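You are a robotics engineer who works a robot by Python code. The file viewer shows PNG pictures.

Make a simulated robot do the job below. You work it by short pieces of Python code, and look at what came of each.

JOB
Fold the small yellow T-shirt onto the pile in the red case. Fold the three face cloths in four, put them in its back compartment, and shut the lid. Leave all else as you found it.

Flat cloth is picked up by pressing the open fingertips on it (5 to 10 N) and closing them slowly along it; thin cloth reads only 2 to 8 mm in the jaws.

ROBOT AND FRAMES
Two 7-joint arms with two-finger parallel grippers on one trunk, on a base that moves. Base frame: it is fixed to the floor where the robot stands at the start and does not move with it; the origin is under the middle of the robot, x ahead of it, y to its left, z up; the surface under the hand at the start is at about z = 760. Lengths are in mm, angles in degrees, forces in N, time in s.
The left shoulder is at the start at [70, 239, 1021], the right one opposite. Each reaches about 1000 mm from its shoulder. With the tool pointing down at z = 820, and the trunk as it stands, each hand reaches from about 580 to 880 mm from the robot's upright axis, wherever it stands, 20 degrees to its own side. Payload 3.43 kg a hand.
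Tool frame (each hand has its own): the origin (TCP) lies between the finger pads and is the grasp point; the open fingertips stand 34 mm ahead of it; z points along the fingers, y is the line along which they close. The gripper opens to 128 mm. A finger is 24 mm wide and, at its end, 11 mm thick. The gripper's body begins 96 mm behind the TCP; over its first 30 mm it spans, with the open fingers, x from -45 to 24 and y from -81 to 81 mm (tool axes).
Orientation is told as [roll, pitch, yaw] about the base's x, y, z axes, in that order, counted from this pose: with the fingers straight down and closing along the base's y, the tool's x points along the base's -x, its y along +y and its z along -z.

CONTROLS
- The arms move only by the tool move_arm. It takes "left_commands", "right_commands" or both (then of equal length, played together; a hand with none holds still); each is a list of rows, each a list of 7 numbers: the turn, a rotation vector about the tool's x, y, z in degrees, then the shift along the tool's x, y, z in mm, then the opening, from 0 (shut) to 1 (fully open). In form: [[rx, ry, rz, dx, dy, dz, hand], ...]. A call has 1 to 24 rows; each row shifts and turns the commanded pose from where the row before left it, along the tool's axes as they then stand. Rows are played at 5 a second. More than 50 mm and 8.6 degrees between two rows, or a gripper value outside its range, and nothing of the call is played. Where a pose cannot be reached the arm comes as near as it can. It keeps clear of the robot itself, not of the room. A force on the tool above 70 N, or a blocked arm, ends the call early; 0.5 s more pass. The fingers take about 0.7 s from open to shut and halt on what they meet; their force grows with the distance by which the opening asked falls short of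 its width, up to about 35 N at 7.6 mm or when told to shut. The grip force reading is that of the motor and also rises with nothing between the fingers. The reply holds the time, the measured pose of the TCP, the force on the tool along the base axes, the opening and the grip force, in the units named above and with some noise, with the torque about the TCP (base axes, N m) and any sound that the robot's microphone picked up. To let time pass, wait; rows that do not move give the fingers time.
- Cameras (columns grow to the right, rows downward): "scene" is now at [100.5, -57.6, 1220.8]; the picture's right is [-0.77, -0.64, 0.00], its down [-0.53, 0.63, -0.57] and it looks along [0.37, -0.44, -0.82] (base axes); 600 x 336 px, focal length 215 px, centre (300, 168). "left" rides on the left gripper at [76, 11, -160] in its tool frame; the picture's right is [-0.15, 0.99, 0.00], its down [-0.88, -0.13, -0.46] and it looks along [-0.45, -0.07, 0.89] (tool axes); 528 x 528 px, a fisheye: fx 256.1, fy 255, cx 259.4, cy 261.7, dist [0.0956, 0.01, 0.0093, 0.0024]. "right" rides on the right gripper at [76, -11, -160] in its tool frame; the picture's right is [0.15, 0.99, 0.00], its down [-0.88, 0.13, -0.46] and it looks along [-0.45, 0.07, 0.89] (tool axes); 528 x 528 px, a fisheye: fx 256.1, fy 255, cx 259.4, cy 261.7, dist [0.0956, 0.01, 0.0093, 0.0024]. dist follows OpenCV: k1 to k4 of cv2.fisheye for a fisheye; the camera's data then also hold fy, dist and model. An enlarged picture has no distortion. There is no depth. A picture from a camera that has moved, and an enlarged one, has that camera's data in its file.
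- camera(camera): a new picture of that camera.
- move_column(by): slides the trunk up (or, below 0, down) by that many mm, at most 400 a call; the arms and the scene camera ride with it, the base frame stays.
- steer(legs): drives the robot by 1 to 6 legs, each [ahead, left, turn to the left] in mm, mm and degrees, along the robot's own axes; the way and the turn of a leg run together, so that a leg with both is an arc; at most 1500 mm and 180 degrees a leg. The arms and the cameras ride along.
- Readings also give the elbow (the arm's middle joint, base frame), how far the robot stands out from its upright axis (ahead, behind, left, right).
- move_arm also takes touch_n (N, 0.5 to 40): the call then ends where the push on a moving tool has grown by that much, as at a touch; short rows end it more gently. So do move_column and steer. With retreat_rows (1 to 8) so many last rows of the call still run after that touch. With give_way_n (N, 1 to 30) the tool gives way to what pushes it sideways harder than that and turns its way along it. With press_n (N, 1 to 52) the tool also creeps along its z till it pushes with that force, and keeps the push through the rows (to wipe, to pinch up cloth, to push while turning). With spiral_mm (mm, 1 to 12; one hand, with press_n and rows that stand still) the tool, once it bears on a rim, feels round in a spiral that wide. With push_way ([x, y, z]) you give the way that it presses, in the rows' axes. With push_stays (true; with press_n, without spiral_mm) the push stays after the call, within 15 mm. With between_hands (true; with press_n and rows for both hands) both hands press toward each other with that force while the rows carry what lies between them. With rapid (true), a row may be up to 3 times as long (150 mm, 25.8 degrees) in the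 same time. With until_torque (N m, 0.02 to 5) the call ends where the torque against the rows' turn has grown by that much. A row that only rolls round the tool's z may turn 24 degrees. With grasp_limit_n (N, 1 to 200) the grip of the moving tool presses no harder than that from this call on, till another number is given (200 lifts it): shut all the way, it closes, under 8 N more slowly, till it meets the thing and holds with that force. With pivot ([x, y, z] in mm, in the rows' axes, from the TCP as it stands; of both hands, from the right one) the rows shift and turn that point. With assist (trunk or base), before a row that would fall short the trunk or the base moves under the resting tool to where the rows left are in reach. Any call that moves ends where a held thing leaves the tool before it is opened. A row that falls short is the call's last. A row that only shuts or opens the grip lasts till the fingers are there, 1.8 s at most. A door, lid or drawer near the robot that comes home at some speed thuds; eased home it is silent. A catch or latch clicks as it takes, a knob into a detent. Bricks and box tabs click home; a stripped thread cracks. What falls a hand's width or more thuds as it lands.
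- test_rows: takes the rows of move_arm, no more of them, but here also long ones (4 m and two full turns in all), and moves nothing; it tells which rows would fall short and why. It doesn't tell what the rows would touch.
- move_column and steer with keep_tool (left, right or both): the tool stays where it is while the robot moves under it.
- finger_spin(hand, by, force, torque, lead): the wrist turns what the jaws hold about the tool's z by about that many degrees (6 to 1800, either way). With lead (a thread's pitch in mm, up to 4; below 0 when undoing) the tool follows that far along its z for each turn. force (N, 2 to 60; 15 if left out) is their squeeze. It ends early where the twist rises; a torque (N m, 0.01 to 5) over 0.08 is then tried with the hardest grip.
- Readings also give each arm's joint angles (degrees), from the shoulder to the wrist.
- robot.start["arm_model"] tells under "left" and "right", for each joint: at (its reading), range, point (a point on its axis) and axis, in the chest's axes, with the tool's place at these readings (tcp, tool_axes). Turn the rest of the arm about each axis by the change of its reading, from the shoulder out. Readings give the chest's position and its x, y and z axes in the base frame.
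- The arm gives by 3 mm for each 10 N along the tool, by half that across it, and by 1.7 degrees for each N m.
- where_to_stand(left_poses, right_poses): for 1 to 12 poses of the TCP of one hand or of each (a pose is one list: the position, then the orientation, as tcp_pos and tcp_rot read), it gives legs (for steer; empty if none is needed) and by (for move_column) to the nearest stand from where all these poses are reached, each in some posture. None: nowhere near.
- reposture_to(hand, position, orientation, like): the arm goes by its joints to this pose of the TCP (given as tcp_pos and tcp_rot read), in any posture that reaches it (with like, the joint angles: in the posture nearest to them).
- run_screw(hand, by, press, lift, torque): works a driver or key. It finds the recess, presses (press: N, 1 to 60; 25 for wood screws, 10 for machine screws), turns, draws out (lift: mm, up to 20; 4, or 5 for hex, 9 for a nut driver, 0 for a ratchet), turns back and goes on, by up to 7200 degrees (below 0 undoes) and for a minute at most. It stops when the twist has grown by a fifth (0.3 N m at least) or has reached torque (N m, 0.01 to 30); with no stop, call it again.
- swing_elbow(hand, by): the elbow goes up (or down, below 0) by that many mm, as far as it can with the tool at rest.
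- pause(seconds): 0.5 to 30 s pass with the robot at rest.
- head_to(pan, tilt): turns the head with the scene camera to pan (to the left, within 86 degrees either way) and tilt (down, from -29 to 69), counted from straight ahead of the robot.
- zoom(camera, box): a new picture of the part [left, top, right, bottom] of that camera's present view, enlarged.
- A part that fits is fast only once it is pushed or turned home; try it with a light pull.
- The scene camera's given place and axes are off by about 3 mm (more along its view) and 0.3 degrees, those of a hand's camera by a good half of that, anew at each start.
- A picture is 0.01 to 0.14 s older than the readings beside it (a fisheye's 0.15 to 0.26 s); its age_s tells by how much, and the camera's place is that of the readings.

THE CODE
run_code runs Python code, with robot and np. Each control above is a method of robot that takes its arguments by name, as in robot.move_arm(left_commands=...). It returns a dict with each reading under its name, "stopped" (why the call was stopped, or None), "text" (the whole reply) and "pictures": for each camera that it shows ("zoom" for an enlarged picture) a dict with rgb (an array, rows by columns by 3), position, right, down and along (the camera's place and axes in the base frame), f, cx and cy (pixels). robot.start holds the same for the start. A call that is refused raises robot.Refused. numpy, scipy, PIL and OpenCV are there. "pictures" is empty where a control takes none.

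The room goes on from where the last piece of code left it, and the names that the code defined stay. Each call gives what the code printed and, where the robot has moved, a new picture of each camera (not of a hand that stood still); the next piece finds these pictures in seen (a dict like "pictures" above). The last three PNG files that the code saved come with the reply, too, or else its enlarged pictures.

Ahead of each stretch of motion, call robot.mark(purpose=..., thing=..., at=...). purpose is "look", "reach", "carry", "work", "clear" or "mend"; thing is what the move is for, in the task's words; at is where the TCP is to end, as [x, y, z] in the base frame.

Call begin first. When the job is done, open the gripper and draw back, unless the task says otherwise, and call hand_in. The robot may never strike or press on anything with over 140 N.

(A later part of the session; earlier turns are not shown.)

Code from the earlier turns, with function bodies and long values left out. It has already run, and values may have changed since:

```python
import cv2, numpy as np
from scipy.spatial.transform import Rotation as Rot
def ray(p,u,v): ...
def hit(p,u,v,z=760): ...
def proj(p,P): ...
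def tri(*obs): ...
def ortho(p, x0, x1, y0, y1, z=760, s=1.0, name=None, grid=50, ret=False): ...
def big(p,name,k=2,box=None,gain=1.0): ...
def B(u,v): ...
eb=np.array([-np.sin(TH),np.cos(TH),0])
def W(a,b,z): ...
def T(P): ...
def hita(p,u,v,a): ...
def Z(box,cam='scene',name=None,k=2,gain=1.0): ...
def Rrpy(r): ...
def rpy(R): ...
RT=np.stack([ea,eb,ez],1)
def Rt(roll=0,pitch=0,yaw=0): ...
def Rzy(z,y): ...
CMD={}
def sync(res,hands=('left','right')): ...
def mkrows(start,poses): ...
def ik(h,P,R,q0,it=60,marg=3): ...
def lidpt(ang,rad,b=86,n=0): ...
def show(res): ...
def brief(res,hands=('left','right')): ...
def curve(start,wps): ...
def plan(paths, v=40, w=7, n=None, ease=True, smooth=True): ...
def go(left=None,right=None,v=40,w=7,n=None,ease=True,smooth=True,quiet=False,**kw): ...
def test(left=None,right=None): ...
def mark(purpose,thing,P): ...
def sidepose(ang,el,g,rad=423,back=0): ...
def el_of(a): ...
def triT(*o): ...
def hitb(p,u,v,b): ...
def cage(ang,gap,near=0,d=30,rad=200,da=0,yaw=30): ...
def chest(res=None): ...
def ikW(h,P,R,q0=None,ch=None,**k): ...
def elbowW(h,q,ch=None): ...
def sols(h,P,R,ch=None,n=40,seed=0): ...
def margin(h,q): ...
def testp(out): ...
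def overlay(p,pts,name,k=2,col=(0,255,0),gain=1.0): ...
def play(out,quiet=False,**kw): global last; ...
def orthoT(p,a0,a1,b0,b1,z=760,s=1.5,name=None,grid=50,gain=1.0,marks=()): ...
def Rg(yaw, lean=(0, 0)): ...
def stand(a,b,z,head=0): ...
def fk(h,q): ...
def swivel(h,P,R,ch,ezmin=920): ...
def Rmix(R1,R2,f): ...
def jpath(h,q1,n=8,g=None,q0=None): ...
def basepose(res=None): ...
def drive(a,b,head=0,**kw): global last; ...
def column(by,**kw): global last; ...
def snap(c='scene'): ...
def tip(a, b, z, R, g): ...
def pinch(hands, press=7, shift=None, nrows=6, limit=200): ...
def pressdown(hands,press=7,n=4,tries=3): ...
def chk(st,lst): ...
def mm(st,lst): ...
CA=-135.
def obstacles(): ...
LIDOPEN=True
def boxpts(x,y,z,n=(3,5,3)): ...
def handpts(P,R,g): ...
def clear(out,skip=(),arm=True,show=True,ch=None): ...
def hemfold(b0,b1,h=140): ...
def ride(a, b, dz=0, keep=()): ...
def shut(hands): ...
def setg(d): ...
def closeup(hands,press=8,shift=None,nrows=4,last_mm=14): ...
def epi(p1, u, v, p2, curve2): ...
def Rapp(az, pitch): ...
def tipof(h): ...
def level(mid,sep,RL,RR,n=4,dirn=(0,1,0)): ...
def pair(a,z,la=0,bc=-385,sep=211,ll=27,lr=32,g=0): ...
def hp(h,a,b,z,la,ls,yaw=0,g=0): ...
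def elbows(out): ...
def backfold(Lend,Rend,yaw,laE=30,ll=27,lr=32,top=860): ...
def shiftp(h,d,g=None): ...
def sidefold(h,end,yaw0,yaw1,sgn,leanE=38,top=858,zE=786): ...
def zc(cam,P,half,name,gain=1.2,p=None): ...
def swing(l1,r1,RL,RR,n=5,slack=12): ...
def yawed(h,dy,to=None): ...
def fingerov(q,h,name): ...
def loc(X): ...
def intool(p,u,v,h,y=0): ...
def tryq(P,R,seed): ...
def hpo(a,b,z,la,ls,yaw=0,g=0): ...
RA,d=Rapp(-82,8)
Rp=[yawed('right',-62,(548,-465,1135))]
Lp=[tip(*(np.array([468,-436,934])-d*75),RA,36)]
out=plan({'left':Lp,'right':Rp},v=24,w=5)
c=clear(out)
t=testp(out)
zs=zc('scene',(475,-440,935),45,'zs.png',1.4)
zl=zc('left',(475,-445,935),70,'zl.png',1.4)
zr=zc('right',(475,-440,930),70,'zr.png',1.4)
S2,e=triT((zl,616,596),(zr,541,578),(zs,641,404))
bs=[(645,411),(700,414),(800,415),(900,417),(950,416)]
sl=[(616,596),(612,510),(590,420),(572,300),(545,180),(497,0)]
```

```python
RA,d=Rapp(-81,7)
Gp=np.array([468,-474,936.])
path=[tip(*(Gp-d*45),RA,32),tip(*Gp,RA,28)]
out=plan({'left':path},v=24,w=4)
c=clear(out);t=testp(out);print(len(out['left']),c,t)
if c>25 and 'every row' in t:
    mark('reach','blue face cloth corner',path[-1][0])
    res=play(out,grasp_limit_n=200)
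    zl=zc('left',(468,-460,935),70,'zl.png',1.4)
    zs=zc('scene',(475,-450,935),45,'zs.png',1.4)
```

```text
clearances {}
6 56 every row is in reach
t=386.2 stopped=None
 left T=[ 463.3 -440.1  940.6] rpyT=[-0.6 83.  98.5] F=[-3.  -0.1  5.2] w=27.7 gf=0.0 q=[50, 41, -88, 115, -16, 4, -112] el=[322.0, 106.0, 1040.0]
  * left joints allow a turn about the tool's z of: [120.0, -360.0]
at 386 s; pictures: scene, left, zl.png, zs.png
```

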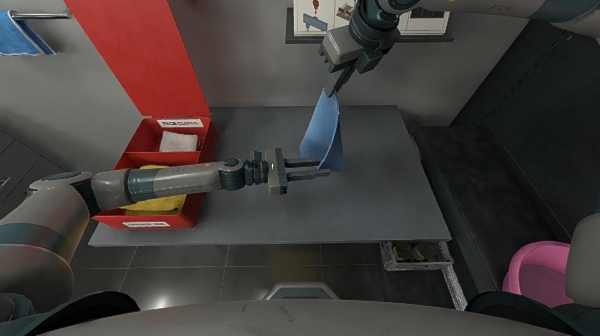

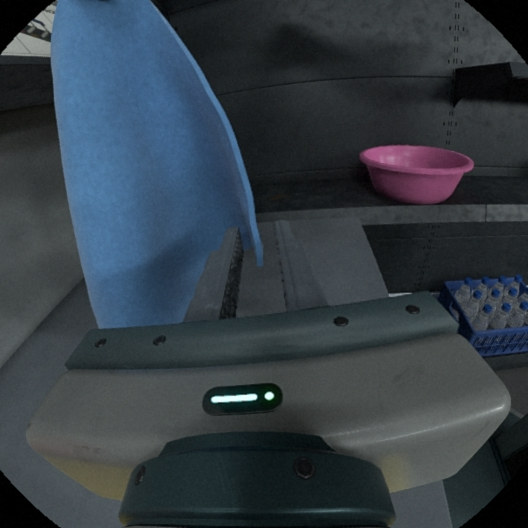

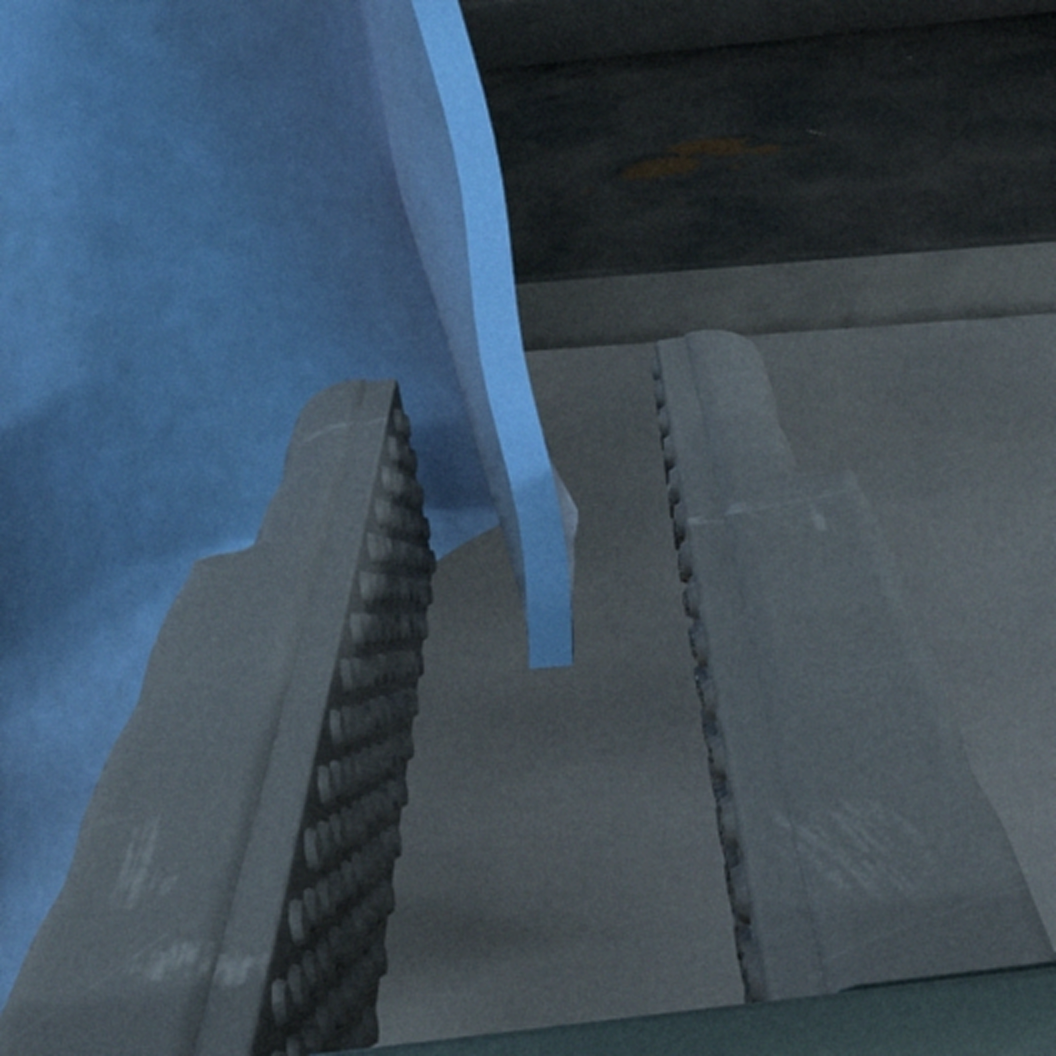

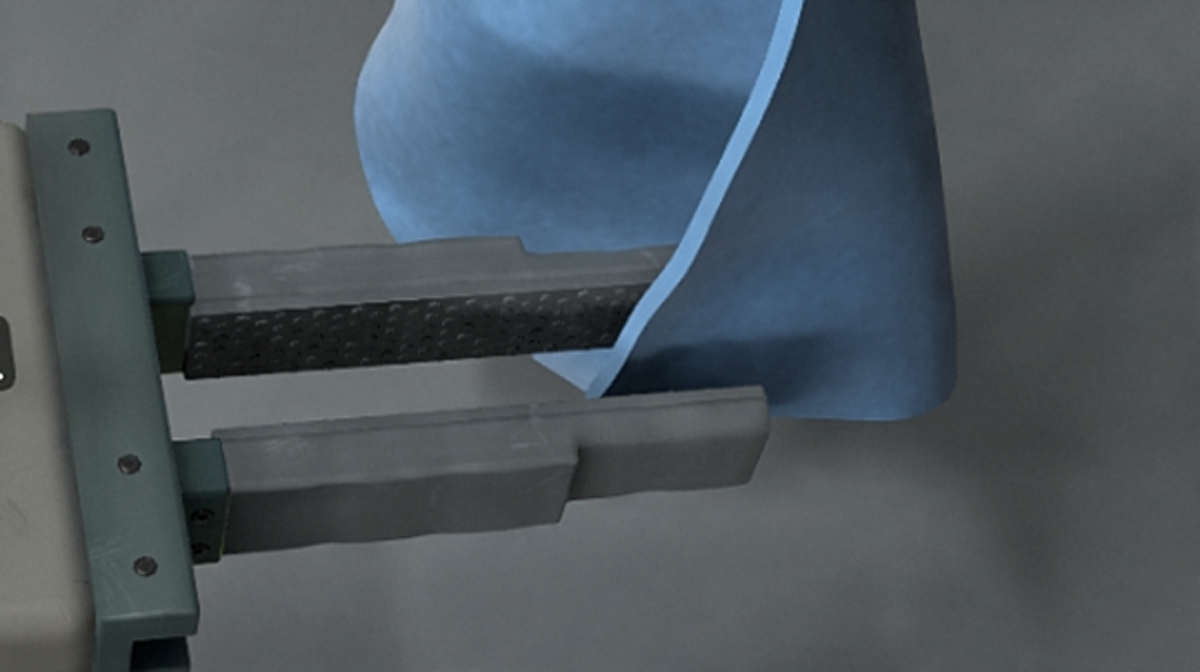

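```python
res=shut(['left'])
LL,LR,YO=14,19,6
def pairB(a,z,la=0,bc=-385,sep=219,yo=None):
    yo=YO if yo is None else yo
    X=Rot.from_rotvec(eb*np.radians(-la)).as_matrix()
    return tip(a,bc+sep/2,z,X@Rg(90,(0,-LL)),0),tip(a,bc-sep/2,z,X@Rg(90+yo,(0,LR)),0)
def exitd(out):
    return np.round([np.linalg.norm((l[0]+l[1]@np.array([12,0,12]))-(r[0]+r[1]@np.array([-12,0,8]))) for l,r in zip(out['left'],out['right'])])
print(exitd({'left':[CMD['left']],'right':[CMD['right']]}))
l,r=pairB(465,1028,sep=214)
l0,r0=tipof('left'),tipof('right')
L,R_=swing(T(l[0]+l[1][:,2]*34),T(r[0]+r[1][:,2]*34),l[1],r[1],n=5,slack=22)
out=plan({'left':L,'right':R_},v=30,w=7)
print(exitd(out))
c=clear(out);t=testp(out);print(len(out['left']),c,t)
ps=[pairB(493,992),pairB(565,938,-2),pairB(630,880,-2),pairB(668,843,0),pairB(600,850,10),pairB(512,781,28)]
o2=plan({'left':L+[p[0] for p in ps],'right':R_+[p[1] for p in ps]},v=40,w=8);print(testp(o2),clear(o2))
```

```text
{'left': (2.9, 34.7)}
[214.]
[212. 209. 207. 204. 202. 200. 197. 196. 195. 194. 194. 194. 195. 197.
 199. 201. 203. 205.]
clearances {}
18 89 every row is in reach
clearances {('right', 'shelf'): (29, 21)}
every row is in reach 29
at 387 s; pictures: scene, left
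```

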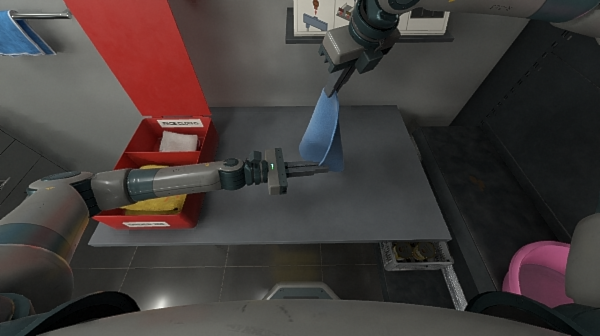

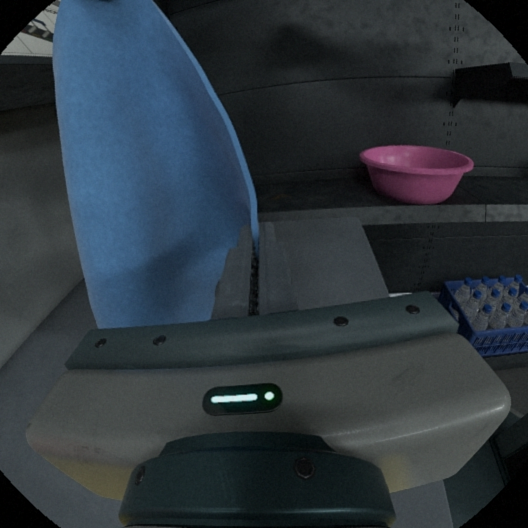

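```python
mark('carry','blue face cloth',L[-1][0])
res=play(out)
last=robot.pause(seconds=0.6);brief(last)
zs=zc('scene',(465,-385,930),110,'zs.png',1.3)
```

```text
t=393.5 stopped=None
 left T=[ 465.3 -268.9 1061.1] rpyT=[ 0.  14.1 90.3] F=[ 0.5  0.3 -0.2] w=2.9 gf=34.8 q=[80, 42, -71, 126, -88, 90, -6] el=[393.0, 110.0, 1210.0]
 right T=[ 464.5 -502.3 1059.1] rpyT=[ -2.1 -18.9  96.2] F=[0.9 0.2 0.4] w=2.9 gf=35.3 q=[93, 44, -89, 125, -83, 72, 164] el=[371.0, -905.0, 1276.0]
  * left joints allow a turn about the tool's z of: [160.0, -180.0]
  * right joints allow a turn about the tool's z of: [10.0, -330.0]
t=394.3 stopped=None
 left T=[ 465.6 -269.  1061.1] rpyT=[ 0.1 14.1 90. ] F=[-0.1 -0.5  0.2] w=2.9 gf=35.6 q=[80, 42, -71, 126, -87, 90, -6] el=[393.0, 110.0, 1210.0]
 right T=[ 464.7 -502.5 1059.2] rpyT=[ -2.1 -18.9  96.2] F=[0.9 0.4 0.5] w=2.9 gf=34.8 q=[93, 44, -89, 125, -83, 72, 164] el=[371.0, -905.0, 1276.0]
  * left_mean force: [0.06, -0.37, 0.02]
  * right_mean force: [0.86, 0.21, 0.38]
at 394 s; pictures: scene, right, left, zs.png
```

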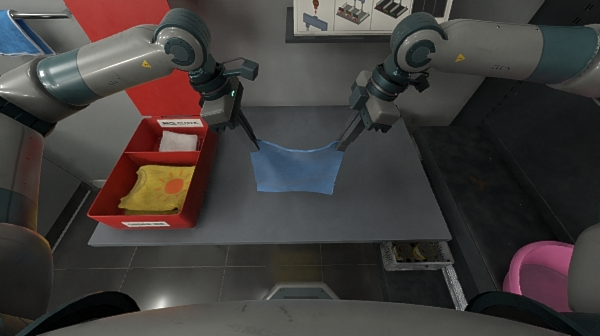

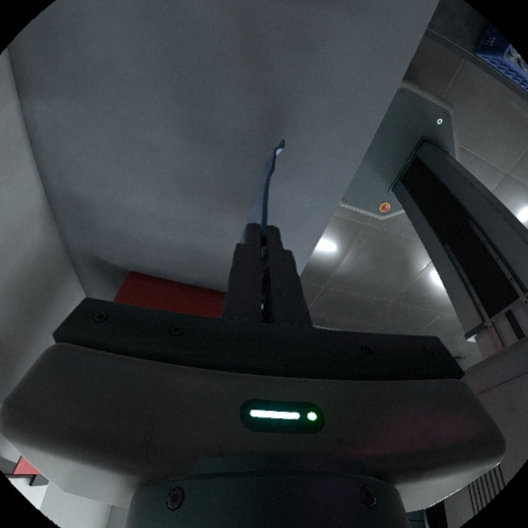

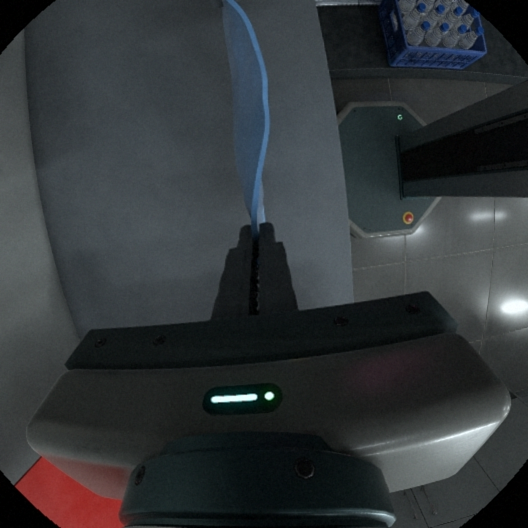

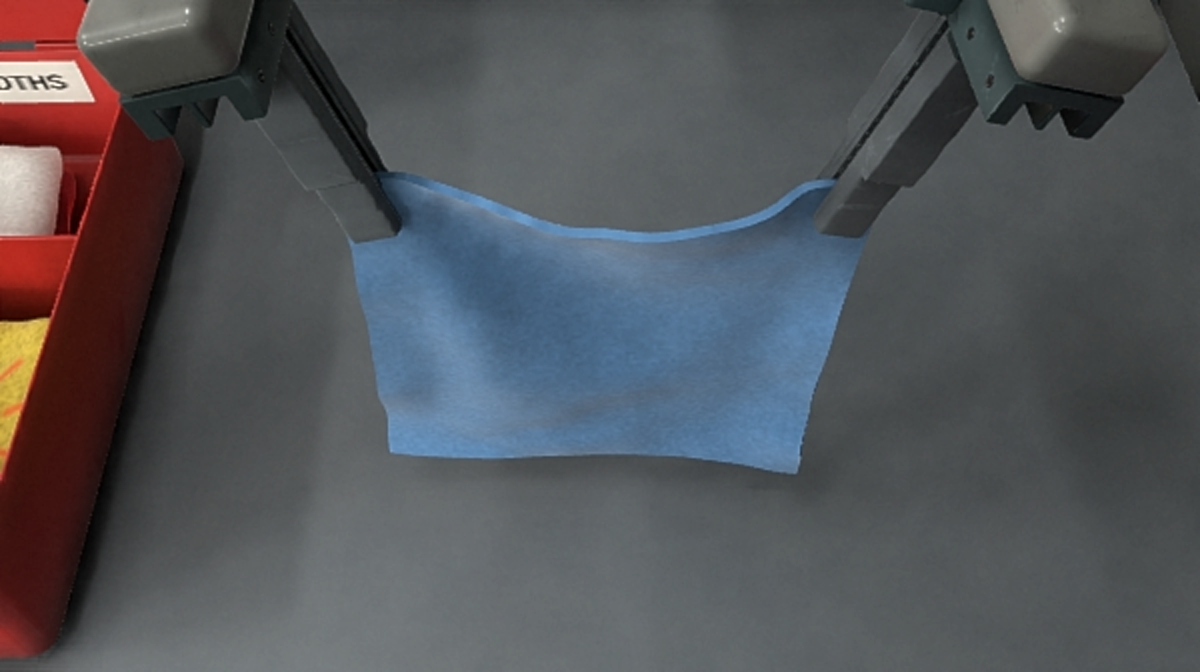

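```python
pl=snap('left')
el=[(256,236),(257,205),(260,175),(265,145),(267,120),(265,85),(256,55),(243,25),(233,5)]
pts=[]
for u,v in ((400,176),(440,186),(490,206),(540,226),(590,233),(650,238),(710,230),(760,216),(795,192),(820,184)):
    X,e=epi(zs,u,v,pl,el);pts.append(X);print(X,e)
pts=np.array(pts);print(np.linalg.norm(np.diff(pts,axis=0),axis=1).sum(),np.linalg.norm(pts[0]-pts[-1]))
print(hita(zs,390,451,480),hita(zs,797,473,465))
```

```text
[ 463.7 -294.4 1062. ] 0.1
[ 460.2 -311.9 1058.8] 0.1
[ 454.4 -334.  1051.5] 0.0
[ 448.5 -356.3 1044.1] 0.0
[ 445.3 -378.8 1042.5] 0.1
[ 445.1 -406.2 1038.7] 0.0
[ 449.6 -433.7 1038.2] 0.2
[ 455.4 -457.1 1041.1] 0.0
[ 460.6 -469.6 1045.7] 5.1
[ 463.  -478.1 1042.7] 10.2
192.5871842667045 184.77055723056125
[ 480.  -242.5  779.7] [ 465.  -508.3  769.4]
at 394 s; pictures: none, as the robot has not moved
```

```python
kw=dict(sep=218)
ps=[pairB(493,996,0,**kw),pairB(565,943,-2,**kw),pairB(630,884,-1,**kw),pairB(670,846,1,**kw)]
out=plan({'left':[p[0] for p in ps],'right':[p[1] for p in ps]},v=24,w=5)
c=clear(out);t=testp(out);print(len(out['left']),c,t)
if c>20 and 'every row' in t:
    mark('work','blue face cloth',ps[-1][0][0])
    res=play(out)
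    zs=zc('scene',(570,-385,780),80,'zs.png',1.3)
    pl=snap('left')
    orthoT(zs,440,720,-550,-220,z=764,s=2.8,name='so.png',grid=20,gain=1.1)
    orthoT(pl,440,720,-550,-220,z=764,s=2.8,name='a.png',grid=20,gain=1.4)
```

```text
clearances {('right', 'shelf'): (29, 12)}
13 29 every row is in reach
t=397.5 stopped=None
 left T=[ 669.8 -266.7  878.8] rpyT=[-1.  14.1 89.8] F=[-0.3  0.1  0.8] w=2.9 gf=34.9 q=[70, 30, -78, 80, -99, 77, -41] el=[422.0, 30.0, 1129.0]
 right T=[ 669.5 -505.1  878.5] rpyT=[ -3.4 -18.5  96.9] F=[1.  0.5 0.4] w=2.8 gf=35.4 q=[78, 29, -93, 79, -87, 64, 130] el=[422.0, -812.0, 1173.0]
  * left joints allow a turn about the tool's z of: [130.0, -240.0]
  * right joints allow a turn about the tool's z of: [40.0, -300.0]
at 398 s; pictures: scene, right, left, zs.png, so.png, a.png
```

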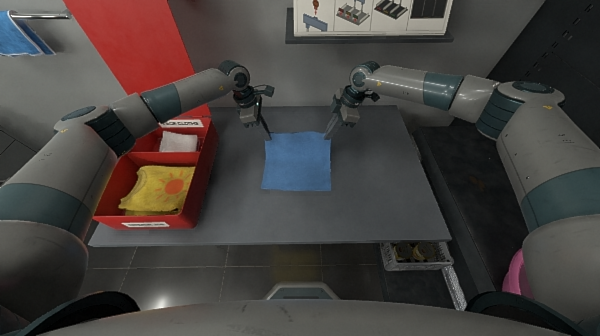

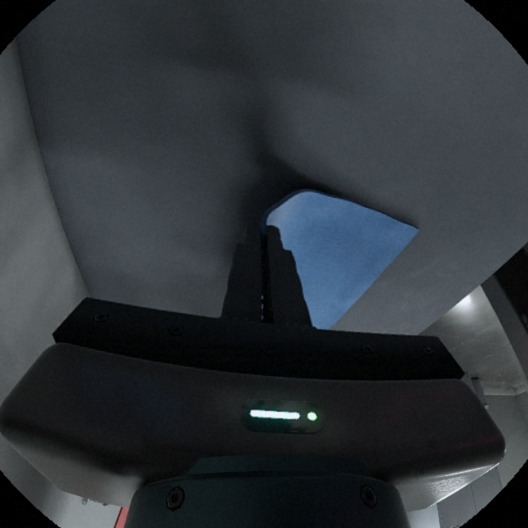

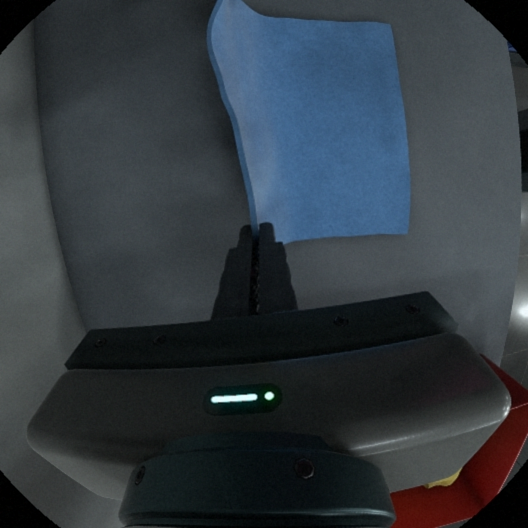

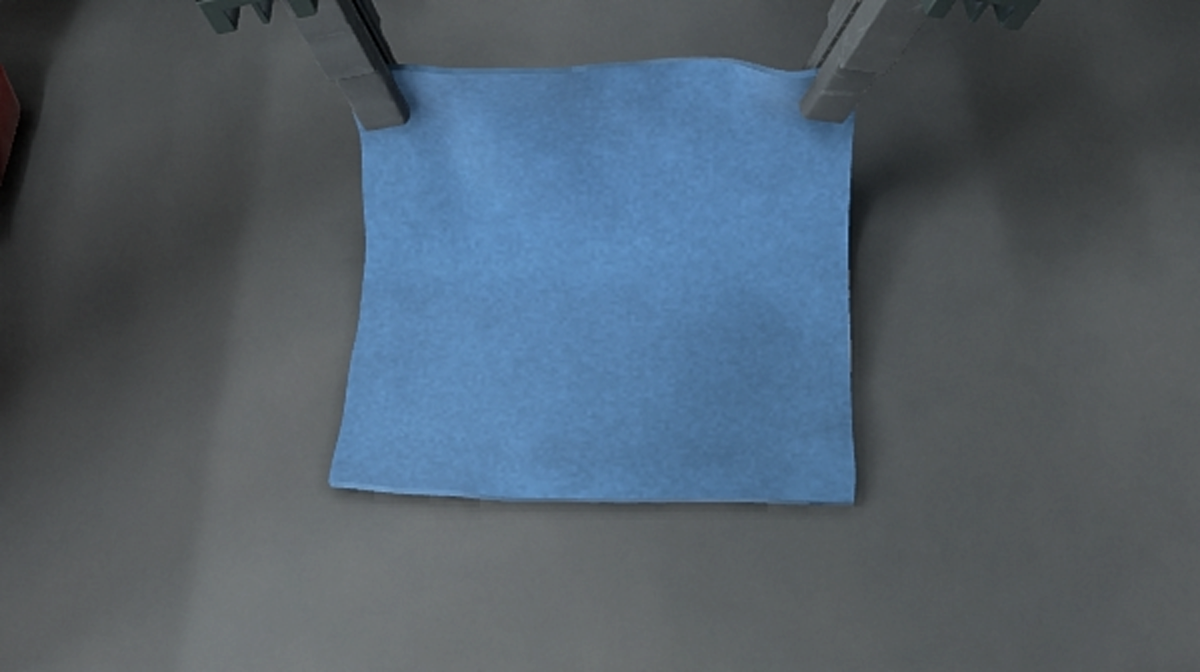

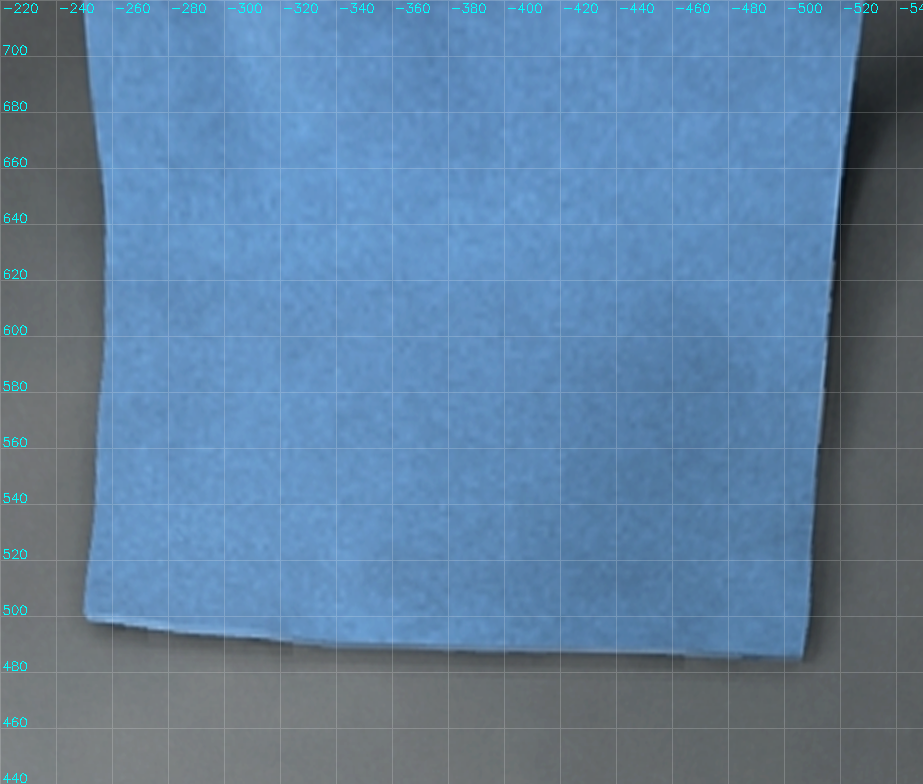

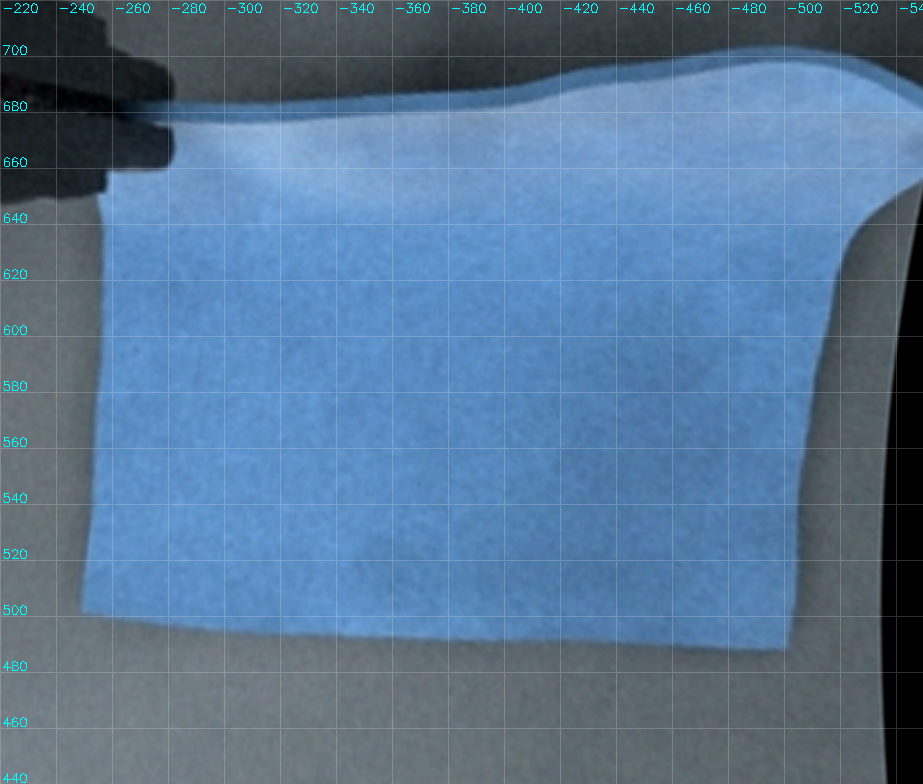

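```python
def backfoldB(Lend,Rend,yaw,laE=30,top=862,yo=8):
    l0,r0=tipof('left'),tipof('right');L=[];R_=[]
    for f,z,la in ((0.35,top,.15),(0.68,top-14,.5),(0.9,top-46,.85),(1,781,1)):
        l=l0[:2]+(np.array(Lend)-l0[:2])*f;r_=r0[:2]+(np.array(Rend)-r0[:2])*f
        L.append(hp('left',*l,z,la*laE,LL,yaw*f));R_.append(hpo(*r_,z,la*laE,LR,6+(yo+yaw-6)*f))
    return L,R_
L,R_=backfoldB((526,-271),(516,-489.5),-3,yo=8)
out=plan({'left':L,'right':R_},v=20,w=4)
c=clear(out);t=testp(out);print(len(out['left']),c,t,exitd(out))
if c>20 and 'every row' in t:
    mark('work','blue face cloth',L[-1][0])
    res=play(out)
    zs=zc('scene',(555,-385,780),70,'zs.png',1.3)
    pl=snap('left')
    orthoT(pl,460,660,-540,-230,z=766,s=3,name='a.png',grid=20,gain=1.4)
```

```text
clearances {('right', 'shelf'): (37, 0)}
12 37 every row is in reach [209. 209. 209. 209. 210. 210. 210. 211. 211. 211. 212. 212.]
t=400.8 stopped=None
 left T=[ 509.3 -261.5  809.8] rpyT=[-30.7  12.2  80. ] F=[-0.4 -0.4  0.9] w=2.9 gf=35.0 q=[50, 45, -85, 124, -154, 66, -10] el=[310.0, 126.0, 1051.0]
 right T=[ 501.4 -502.   807.9] rpyT=[-31.5 -16.2 104.8] F=[1.3 0.6 1.3] w=2.8 gf=34.8 q=[49, 44, -84, 122, -151, 59, 164] el=[290.0, -906.0, 1044.0]
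  * left joints allow a turn about the tool's z of: [200.0, -240.0]
  * right joints allow a turn about the tool's z of: [80.0, -360.0]
at 401 s; pictures: scene, right, left, zs.png, a.png
```

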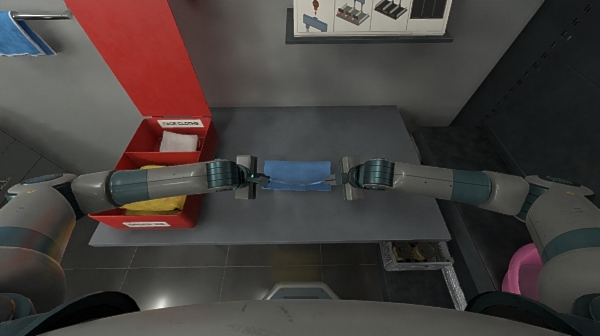

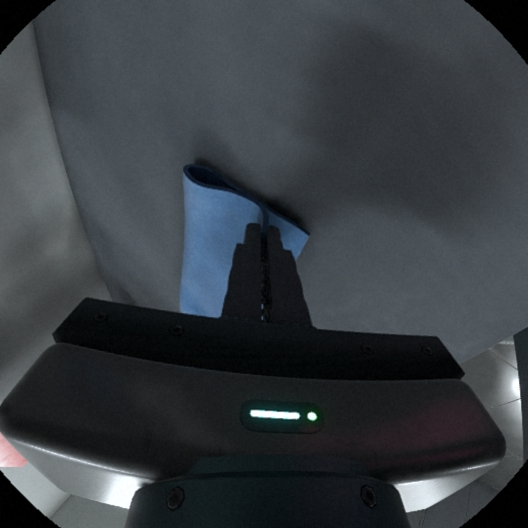

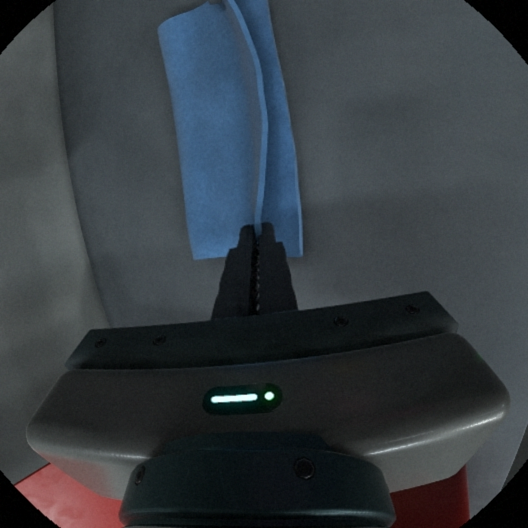

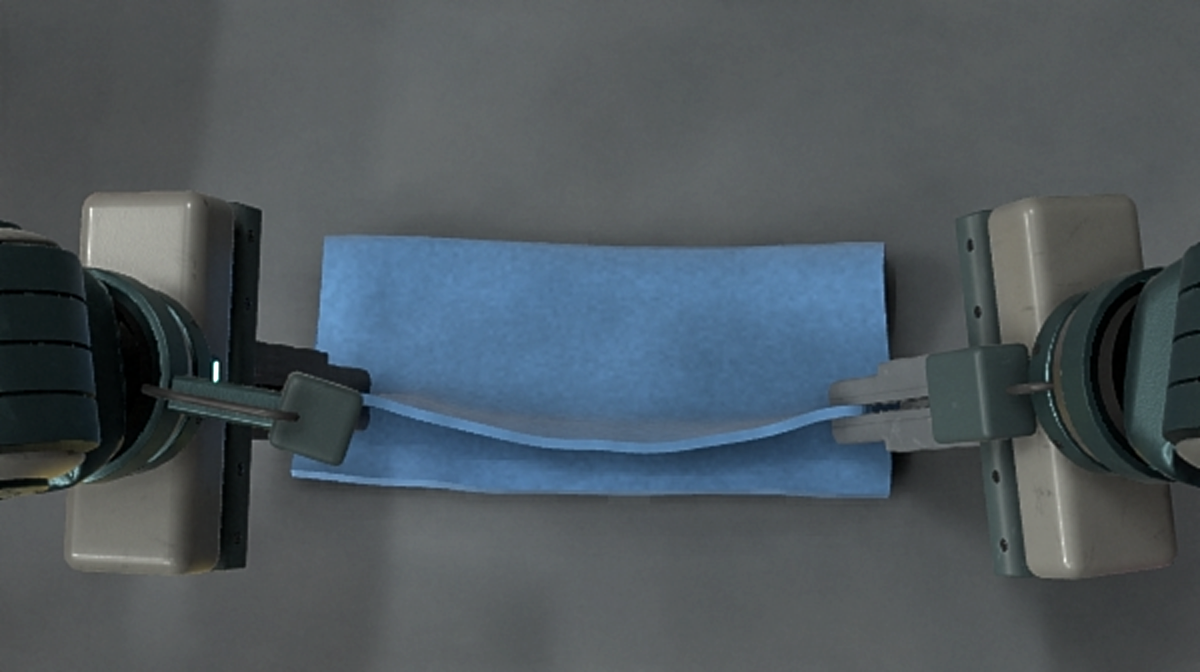

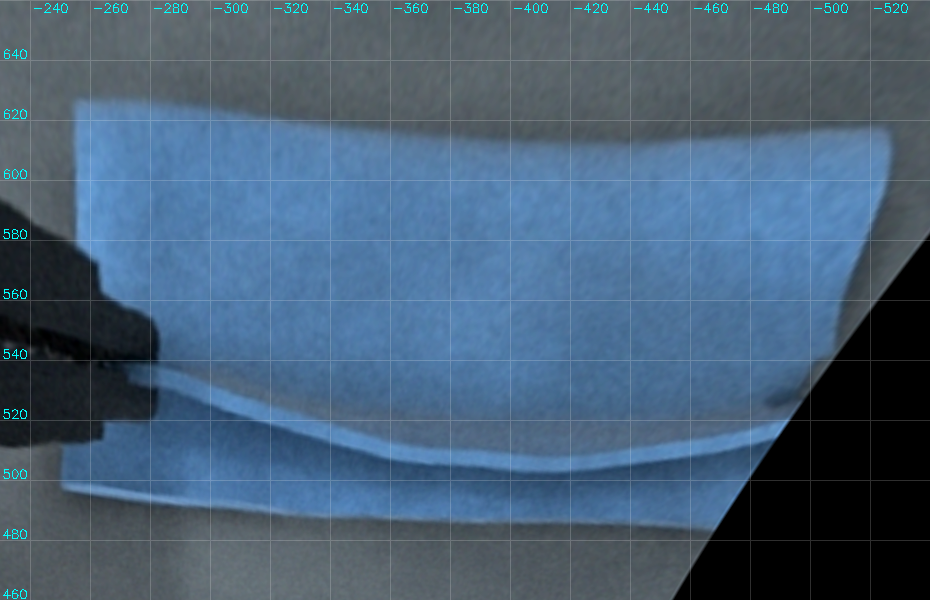

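```python
for ang in (96.5,70,45,20,3):
    P,R,g=cage(ang,24,da=-135);print(ang,T(P),rpy(RT.T@R),(RT.T@R).round(2).tolist())
print(LIDOPEN,CA)
```

```text
96.5 [ 774.1  -53.9 1079.7] [ 60.  -83.5  -0. ] [[-0.11, -0.86, 0.5], [0.0, 0.5, 0.87], [-0.99, 0.1, -0.06]]
70 [ 683.5  -53.9 1065. ] [-120.  -70.  180.] [[0.34, -0.81, 0.47], [-0.0, 0.5, 0.87], [-0.94, -0.3, 0.17]]
45 [ 612.5  -53.9 1015.3] [-120.  -45. -180.] [[0.71, -0.61, 0.35], [-0.0, 0.5, 0.87], [-0.71, -0.61, 0.35]]
20 [569.1 -53.9 940.3] [-120.  -20. -180.] [[0.94, -0.3, 0.17], [0.0, 0.5, 0.87], [-0.34, -0.81, 0.47]]
3 [559.8 -53.9 881.9] [-120.   -3. -180.] [[1.0, -0.05, 0.03], [0.0, 0.5, 0.87], [-0.05, -0.86, 0.5]]
True -135.0
at 401 s; pictures: none, as the robot has not moved
```

```python
l1=shiftp('left',(0,34,4),16);r1=shiftp('right',(-3,-34,4),16)
Lp=[l1,hp('left',525,-232,830,20,10,-12,24),tip(540,-355,880,Rg(38,(6,0)),36),tip(551,-484,835,Rg(-4,(0,7.5)),42)]
Rp=[r1,hpo(520,-570,830,22,19,10,24),hpo(535,-660,870,14,20,16,32),hpo(550,-720,895,10,20,20,40)]
out=plan({'left':Lp,'right':Rp},v=34,w=7.5)
c=clear(out);t=testp(out);print(len(out['left']),c,t,elbows(out))
if c>20 and 'every row' in t:
    mark('clear','blue face cloth',l1[0])
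    setg({'left':16,'right':16})
    out=plan({'left':Lp,'right':Rp},v=34,w=7.5)
    mark('reach','blue face cloth',Lp[-1][0])
    res=play(out)
    zs=zc('scene',(555,-385,780),70,None,1.2)
    orthoT(zs,460,660,-540,-230,z=768,s=3,name='so.png',grid=20)
    pl=snap('left')
    orthoT(pl,460,660,-540,-230,z=768,s=3,name='a.png',grid=20,gain=1.3)
```

```text
clearances {}
16 80 every row is in reach {'left': array([ 300.5,  144.2, 1059.7, -152.5,   11.5,    0.6]), 'right': array([ 278.8, -921.4, 1054.6, -149.6,    9.6,    0.6])}
t=405.3 stopped=None
 left T=[ 551.3 -488.7  869. ] rpyT=[ 7.3  0.6 -3.8] F=[ 0.3  0.1 -0.4] w=40.0 gf=0.0 q=[78, -1, -98, 79, -101, 88, -102] el=[470.0, -193.0, 1167.0]
 right T=[ 548.5 -733.3  926.6] rpyT=[-10.9 -19.6 113.6] F=[1.3 0.6 0.9] w=39.9 gf=0.1 q=[65, 63, -73, 102, -85, 72, 102] el=[246.0, -996.0, 1170.0]
  * left joints allow a turn about the tool's z of: [70.0, -290.0]
  * right joints allow a turn about the tool's z of: [70.0, -270.0]
at 405 s; pictures: scene, right, left, so.png, a.png
```

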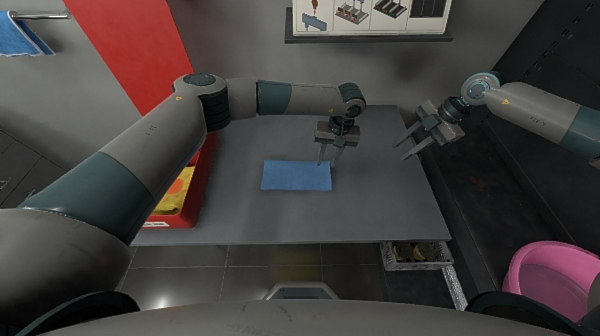

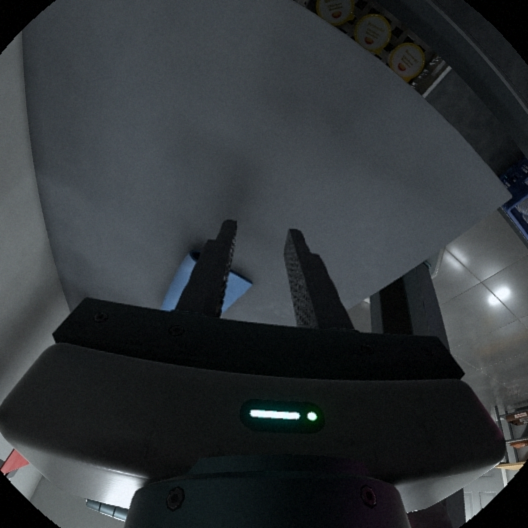

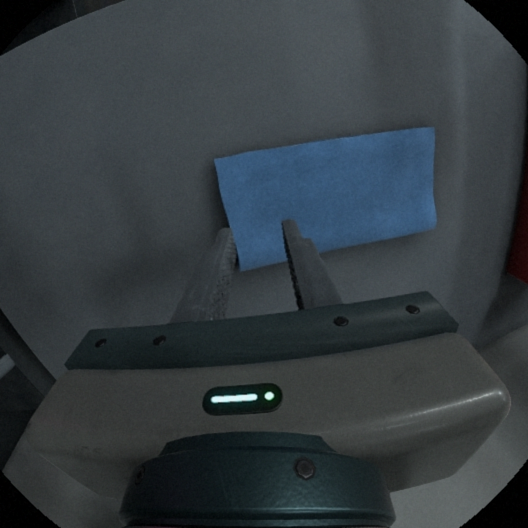

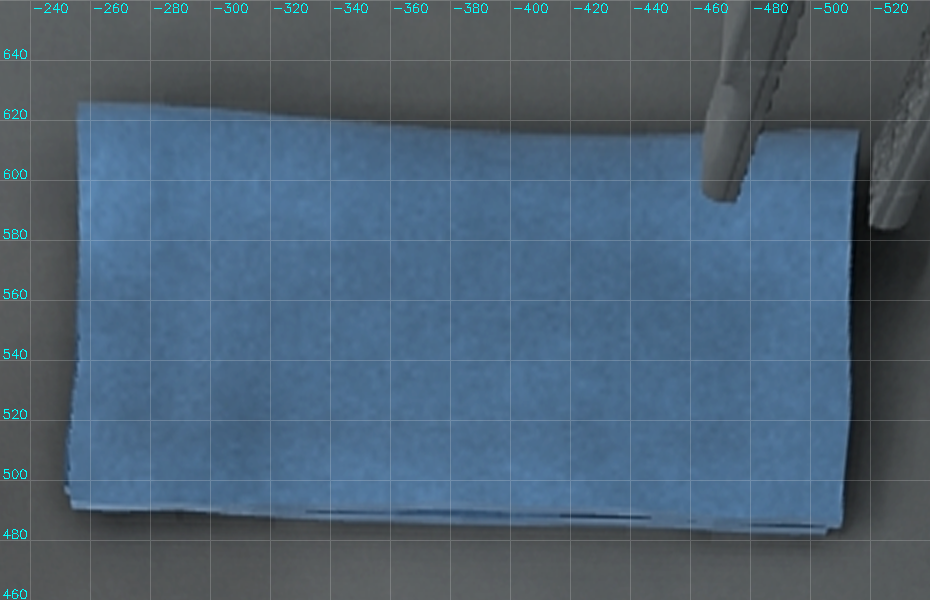

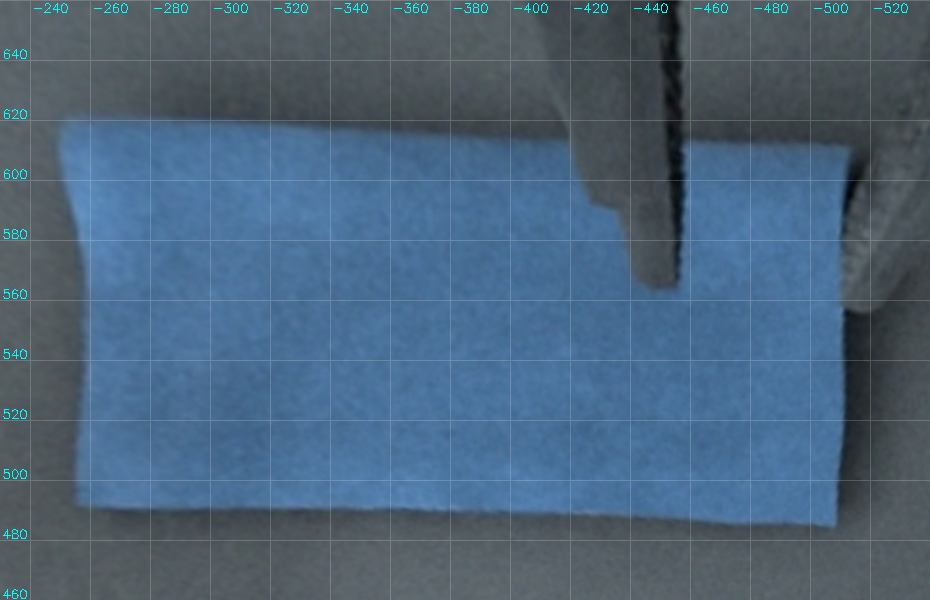

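```python
G=tip(549,-496.5,767,Rg(-2,(0,7.5)),42)
mark('reach','blue face cloth',G[0])
res=go(left=[G],v=20)
ok=pressdown(['left'],press=7)
if ok:
    res=closeup(['left'],press=7,shift={'left':W(0.4,13,0)})
    sync(res,['left']);print(tipof('left'))
    zs=zc('scene',(549,-480,780),35,'zs.png',1.3)
```

```text
t=407.2 stopped=None
 left T=[ 549.4 -500.9  801. ] rpyT=[ 7.5  0.2 -2. ] F=[ 1.3  0.6 -0.6] w=40.0 gf=0.0 q=[73, -4, -101, 72, -105, 83, -102] el=[456.0, -215.0, 1128.0]
  * left joints allow a turn about the tool's z of: [70.0, -300.0]
press {'left': (np.float64(8.7), array([ 549.5, -499.9,  797.7]))}
t=410.4 stopped=stopped in row 4 (left hand): the held thing left the tool; the commanded pose is now the measured one
 left T=[ 549.1 -489.3  800.1] rpyT=[ 7.1  0.1 -2.1] F=[ 0.6 -1.1  1.2] w=14.4 gf=3.7 q=[73, -2, -101, 74, -105, 82, -102] el=[458.0, -202.0, 1128.0]
  * left joints allow a turn about the tool's z of: [70.0, -300.0]
  * stopped in row 4 (left hand): the held thing left the tool; the commanded pose is now the measured one
{'left': (9.7, 35.0)}
t=411.6 stopped=None
 left T=[ 549.1 -490.   800.8] rpyT=[ 7.2  0.1 -2.2] F=[-1.   0.2  3.6] w=9.7 gf=35.0 q=[73, -2, -101, 74, -105, 82, -102] el=[459.0, -203.0, 1128.0]
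  * left_mean force: [-0.11, 0.0, 2.74]
  * right_mean force: [1.75, 0.18, 0.53]
  * left joints allow a turn about the tool's z of: [70.0, -300.0]
[ 549.2 -485.7  767.1]
at 412 s; pictures: scene, left, zs.png
```

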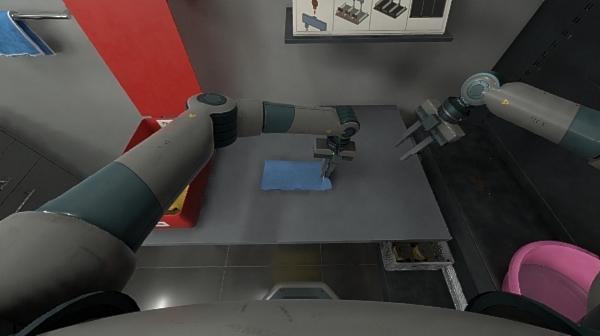

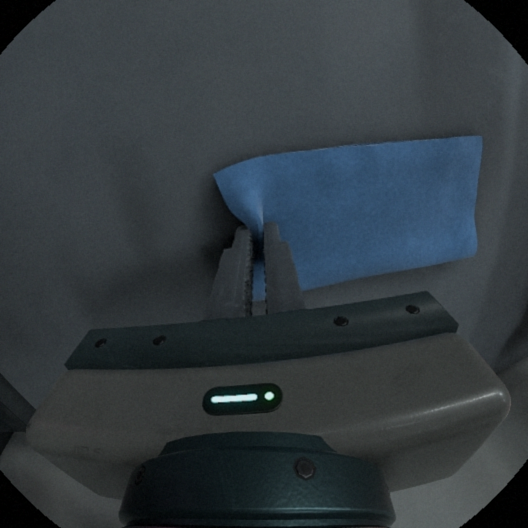

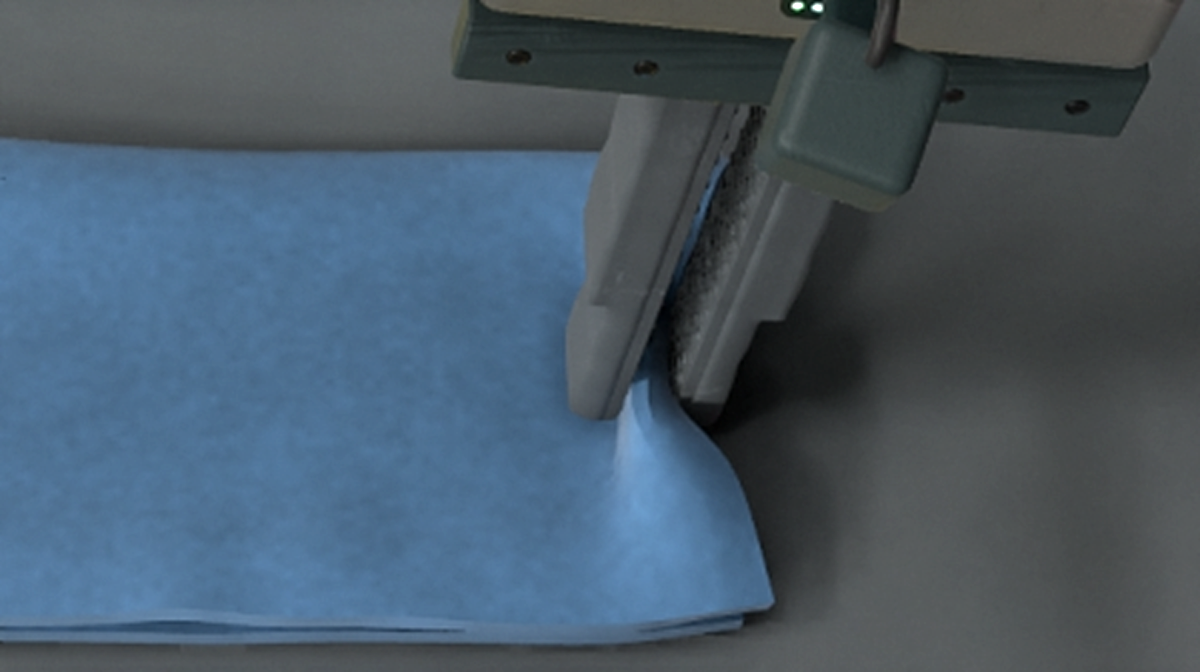

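```python
CMD['left'][2]=0.
L=sidefold('left',(557,-275),-2,-2,1,zE=784)
out=plan({'left':L},v=22,w=5)
c=clear(out);t=testp(out);print(len(out['left']),c,t)
print([T(p[0]+p[1][:,2]*34).round().tolist() for p in out['left']])
mark('work','blue face cloth',L[-1][0])
res=play({'left':out['left'][:4]})
zs=zc('scene',(549,-450,790),45,'zs.png',1.4)
zr=zc('right',(549,-470,790),70,'zr.png',2.2)
```

```text
clearances {('left', 'caseR'): (42, 14), ('left', 'caseD'): (44, 14)}
15 42 every row is in reach
[[549.0, -483.0, 779.0], [550.0, -476.0, 798.0], [550.0, -463.0, 816.0], [551.0, -447.0, 831.0], [551.0, -430.0, 842.0], [552.0, -410.0, 851.0], [553.0, -390.0, 857.0], [553.0, -371.0, 857.0], [554.0, -351.0, 853.0], [555.0, -333.0, 846.0], [555.0, -317.0, 838.0], [556.0, -302.0, 825.0], [556.0, -289.0, 810.0], [557.0, -279.0, 792.0], [557.0, -275.0, 784.0]]
t=413.7 stopped=None
 left T=[ 550.8 -445.5  862.8] rpyT=[ 0.8  0.1 -1.8] F=[-0.4  0.4 -0.5] w=9.2 gf=34.4 q=[78, 9, -97, 88, -102, 82, -100] el=[470.0, -123.0, 1160.0]
  * left joints allow a turn about the tool's z of: [70.0, -290.0]
at 414 s; pictures: scene, left, zs.png, zr.png
```

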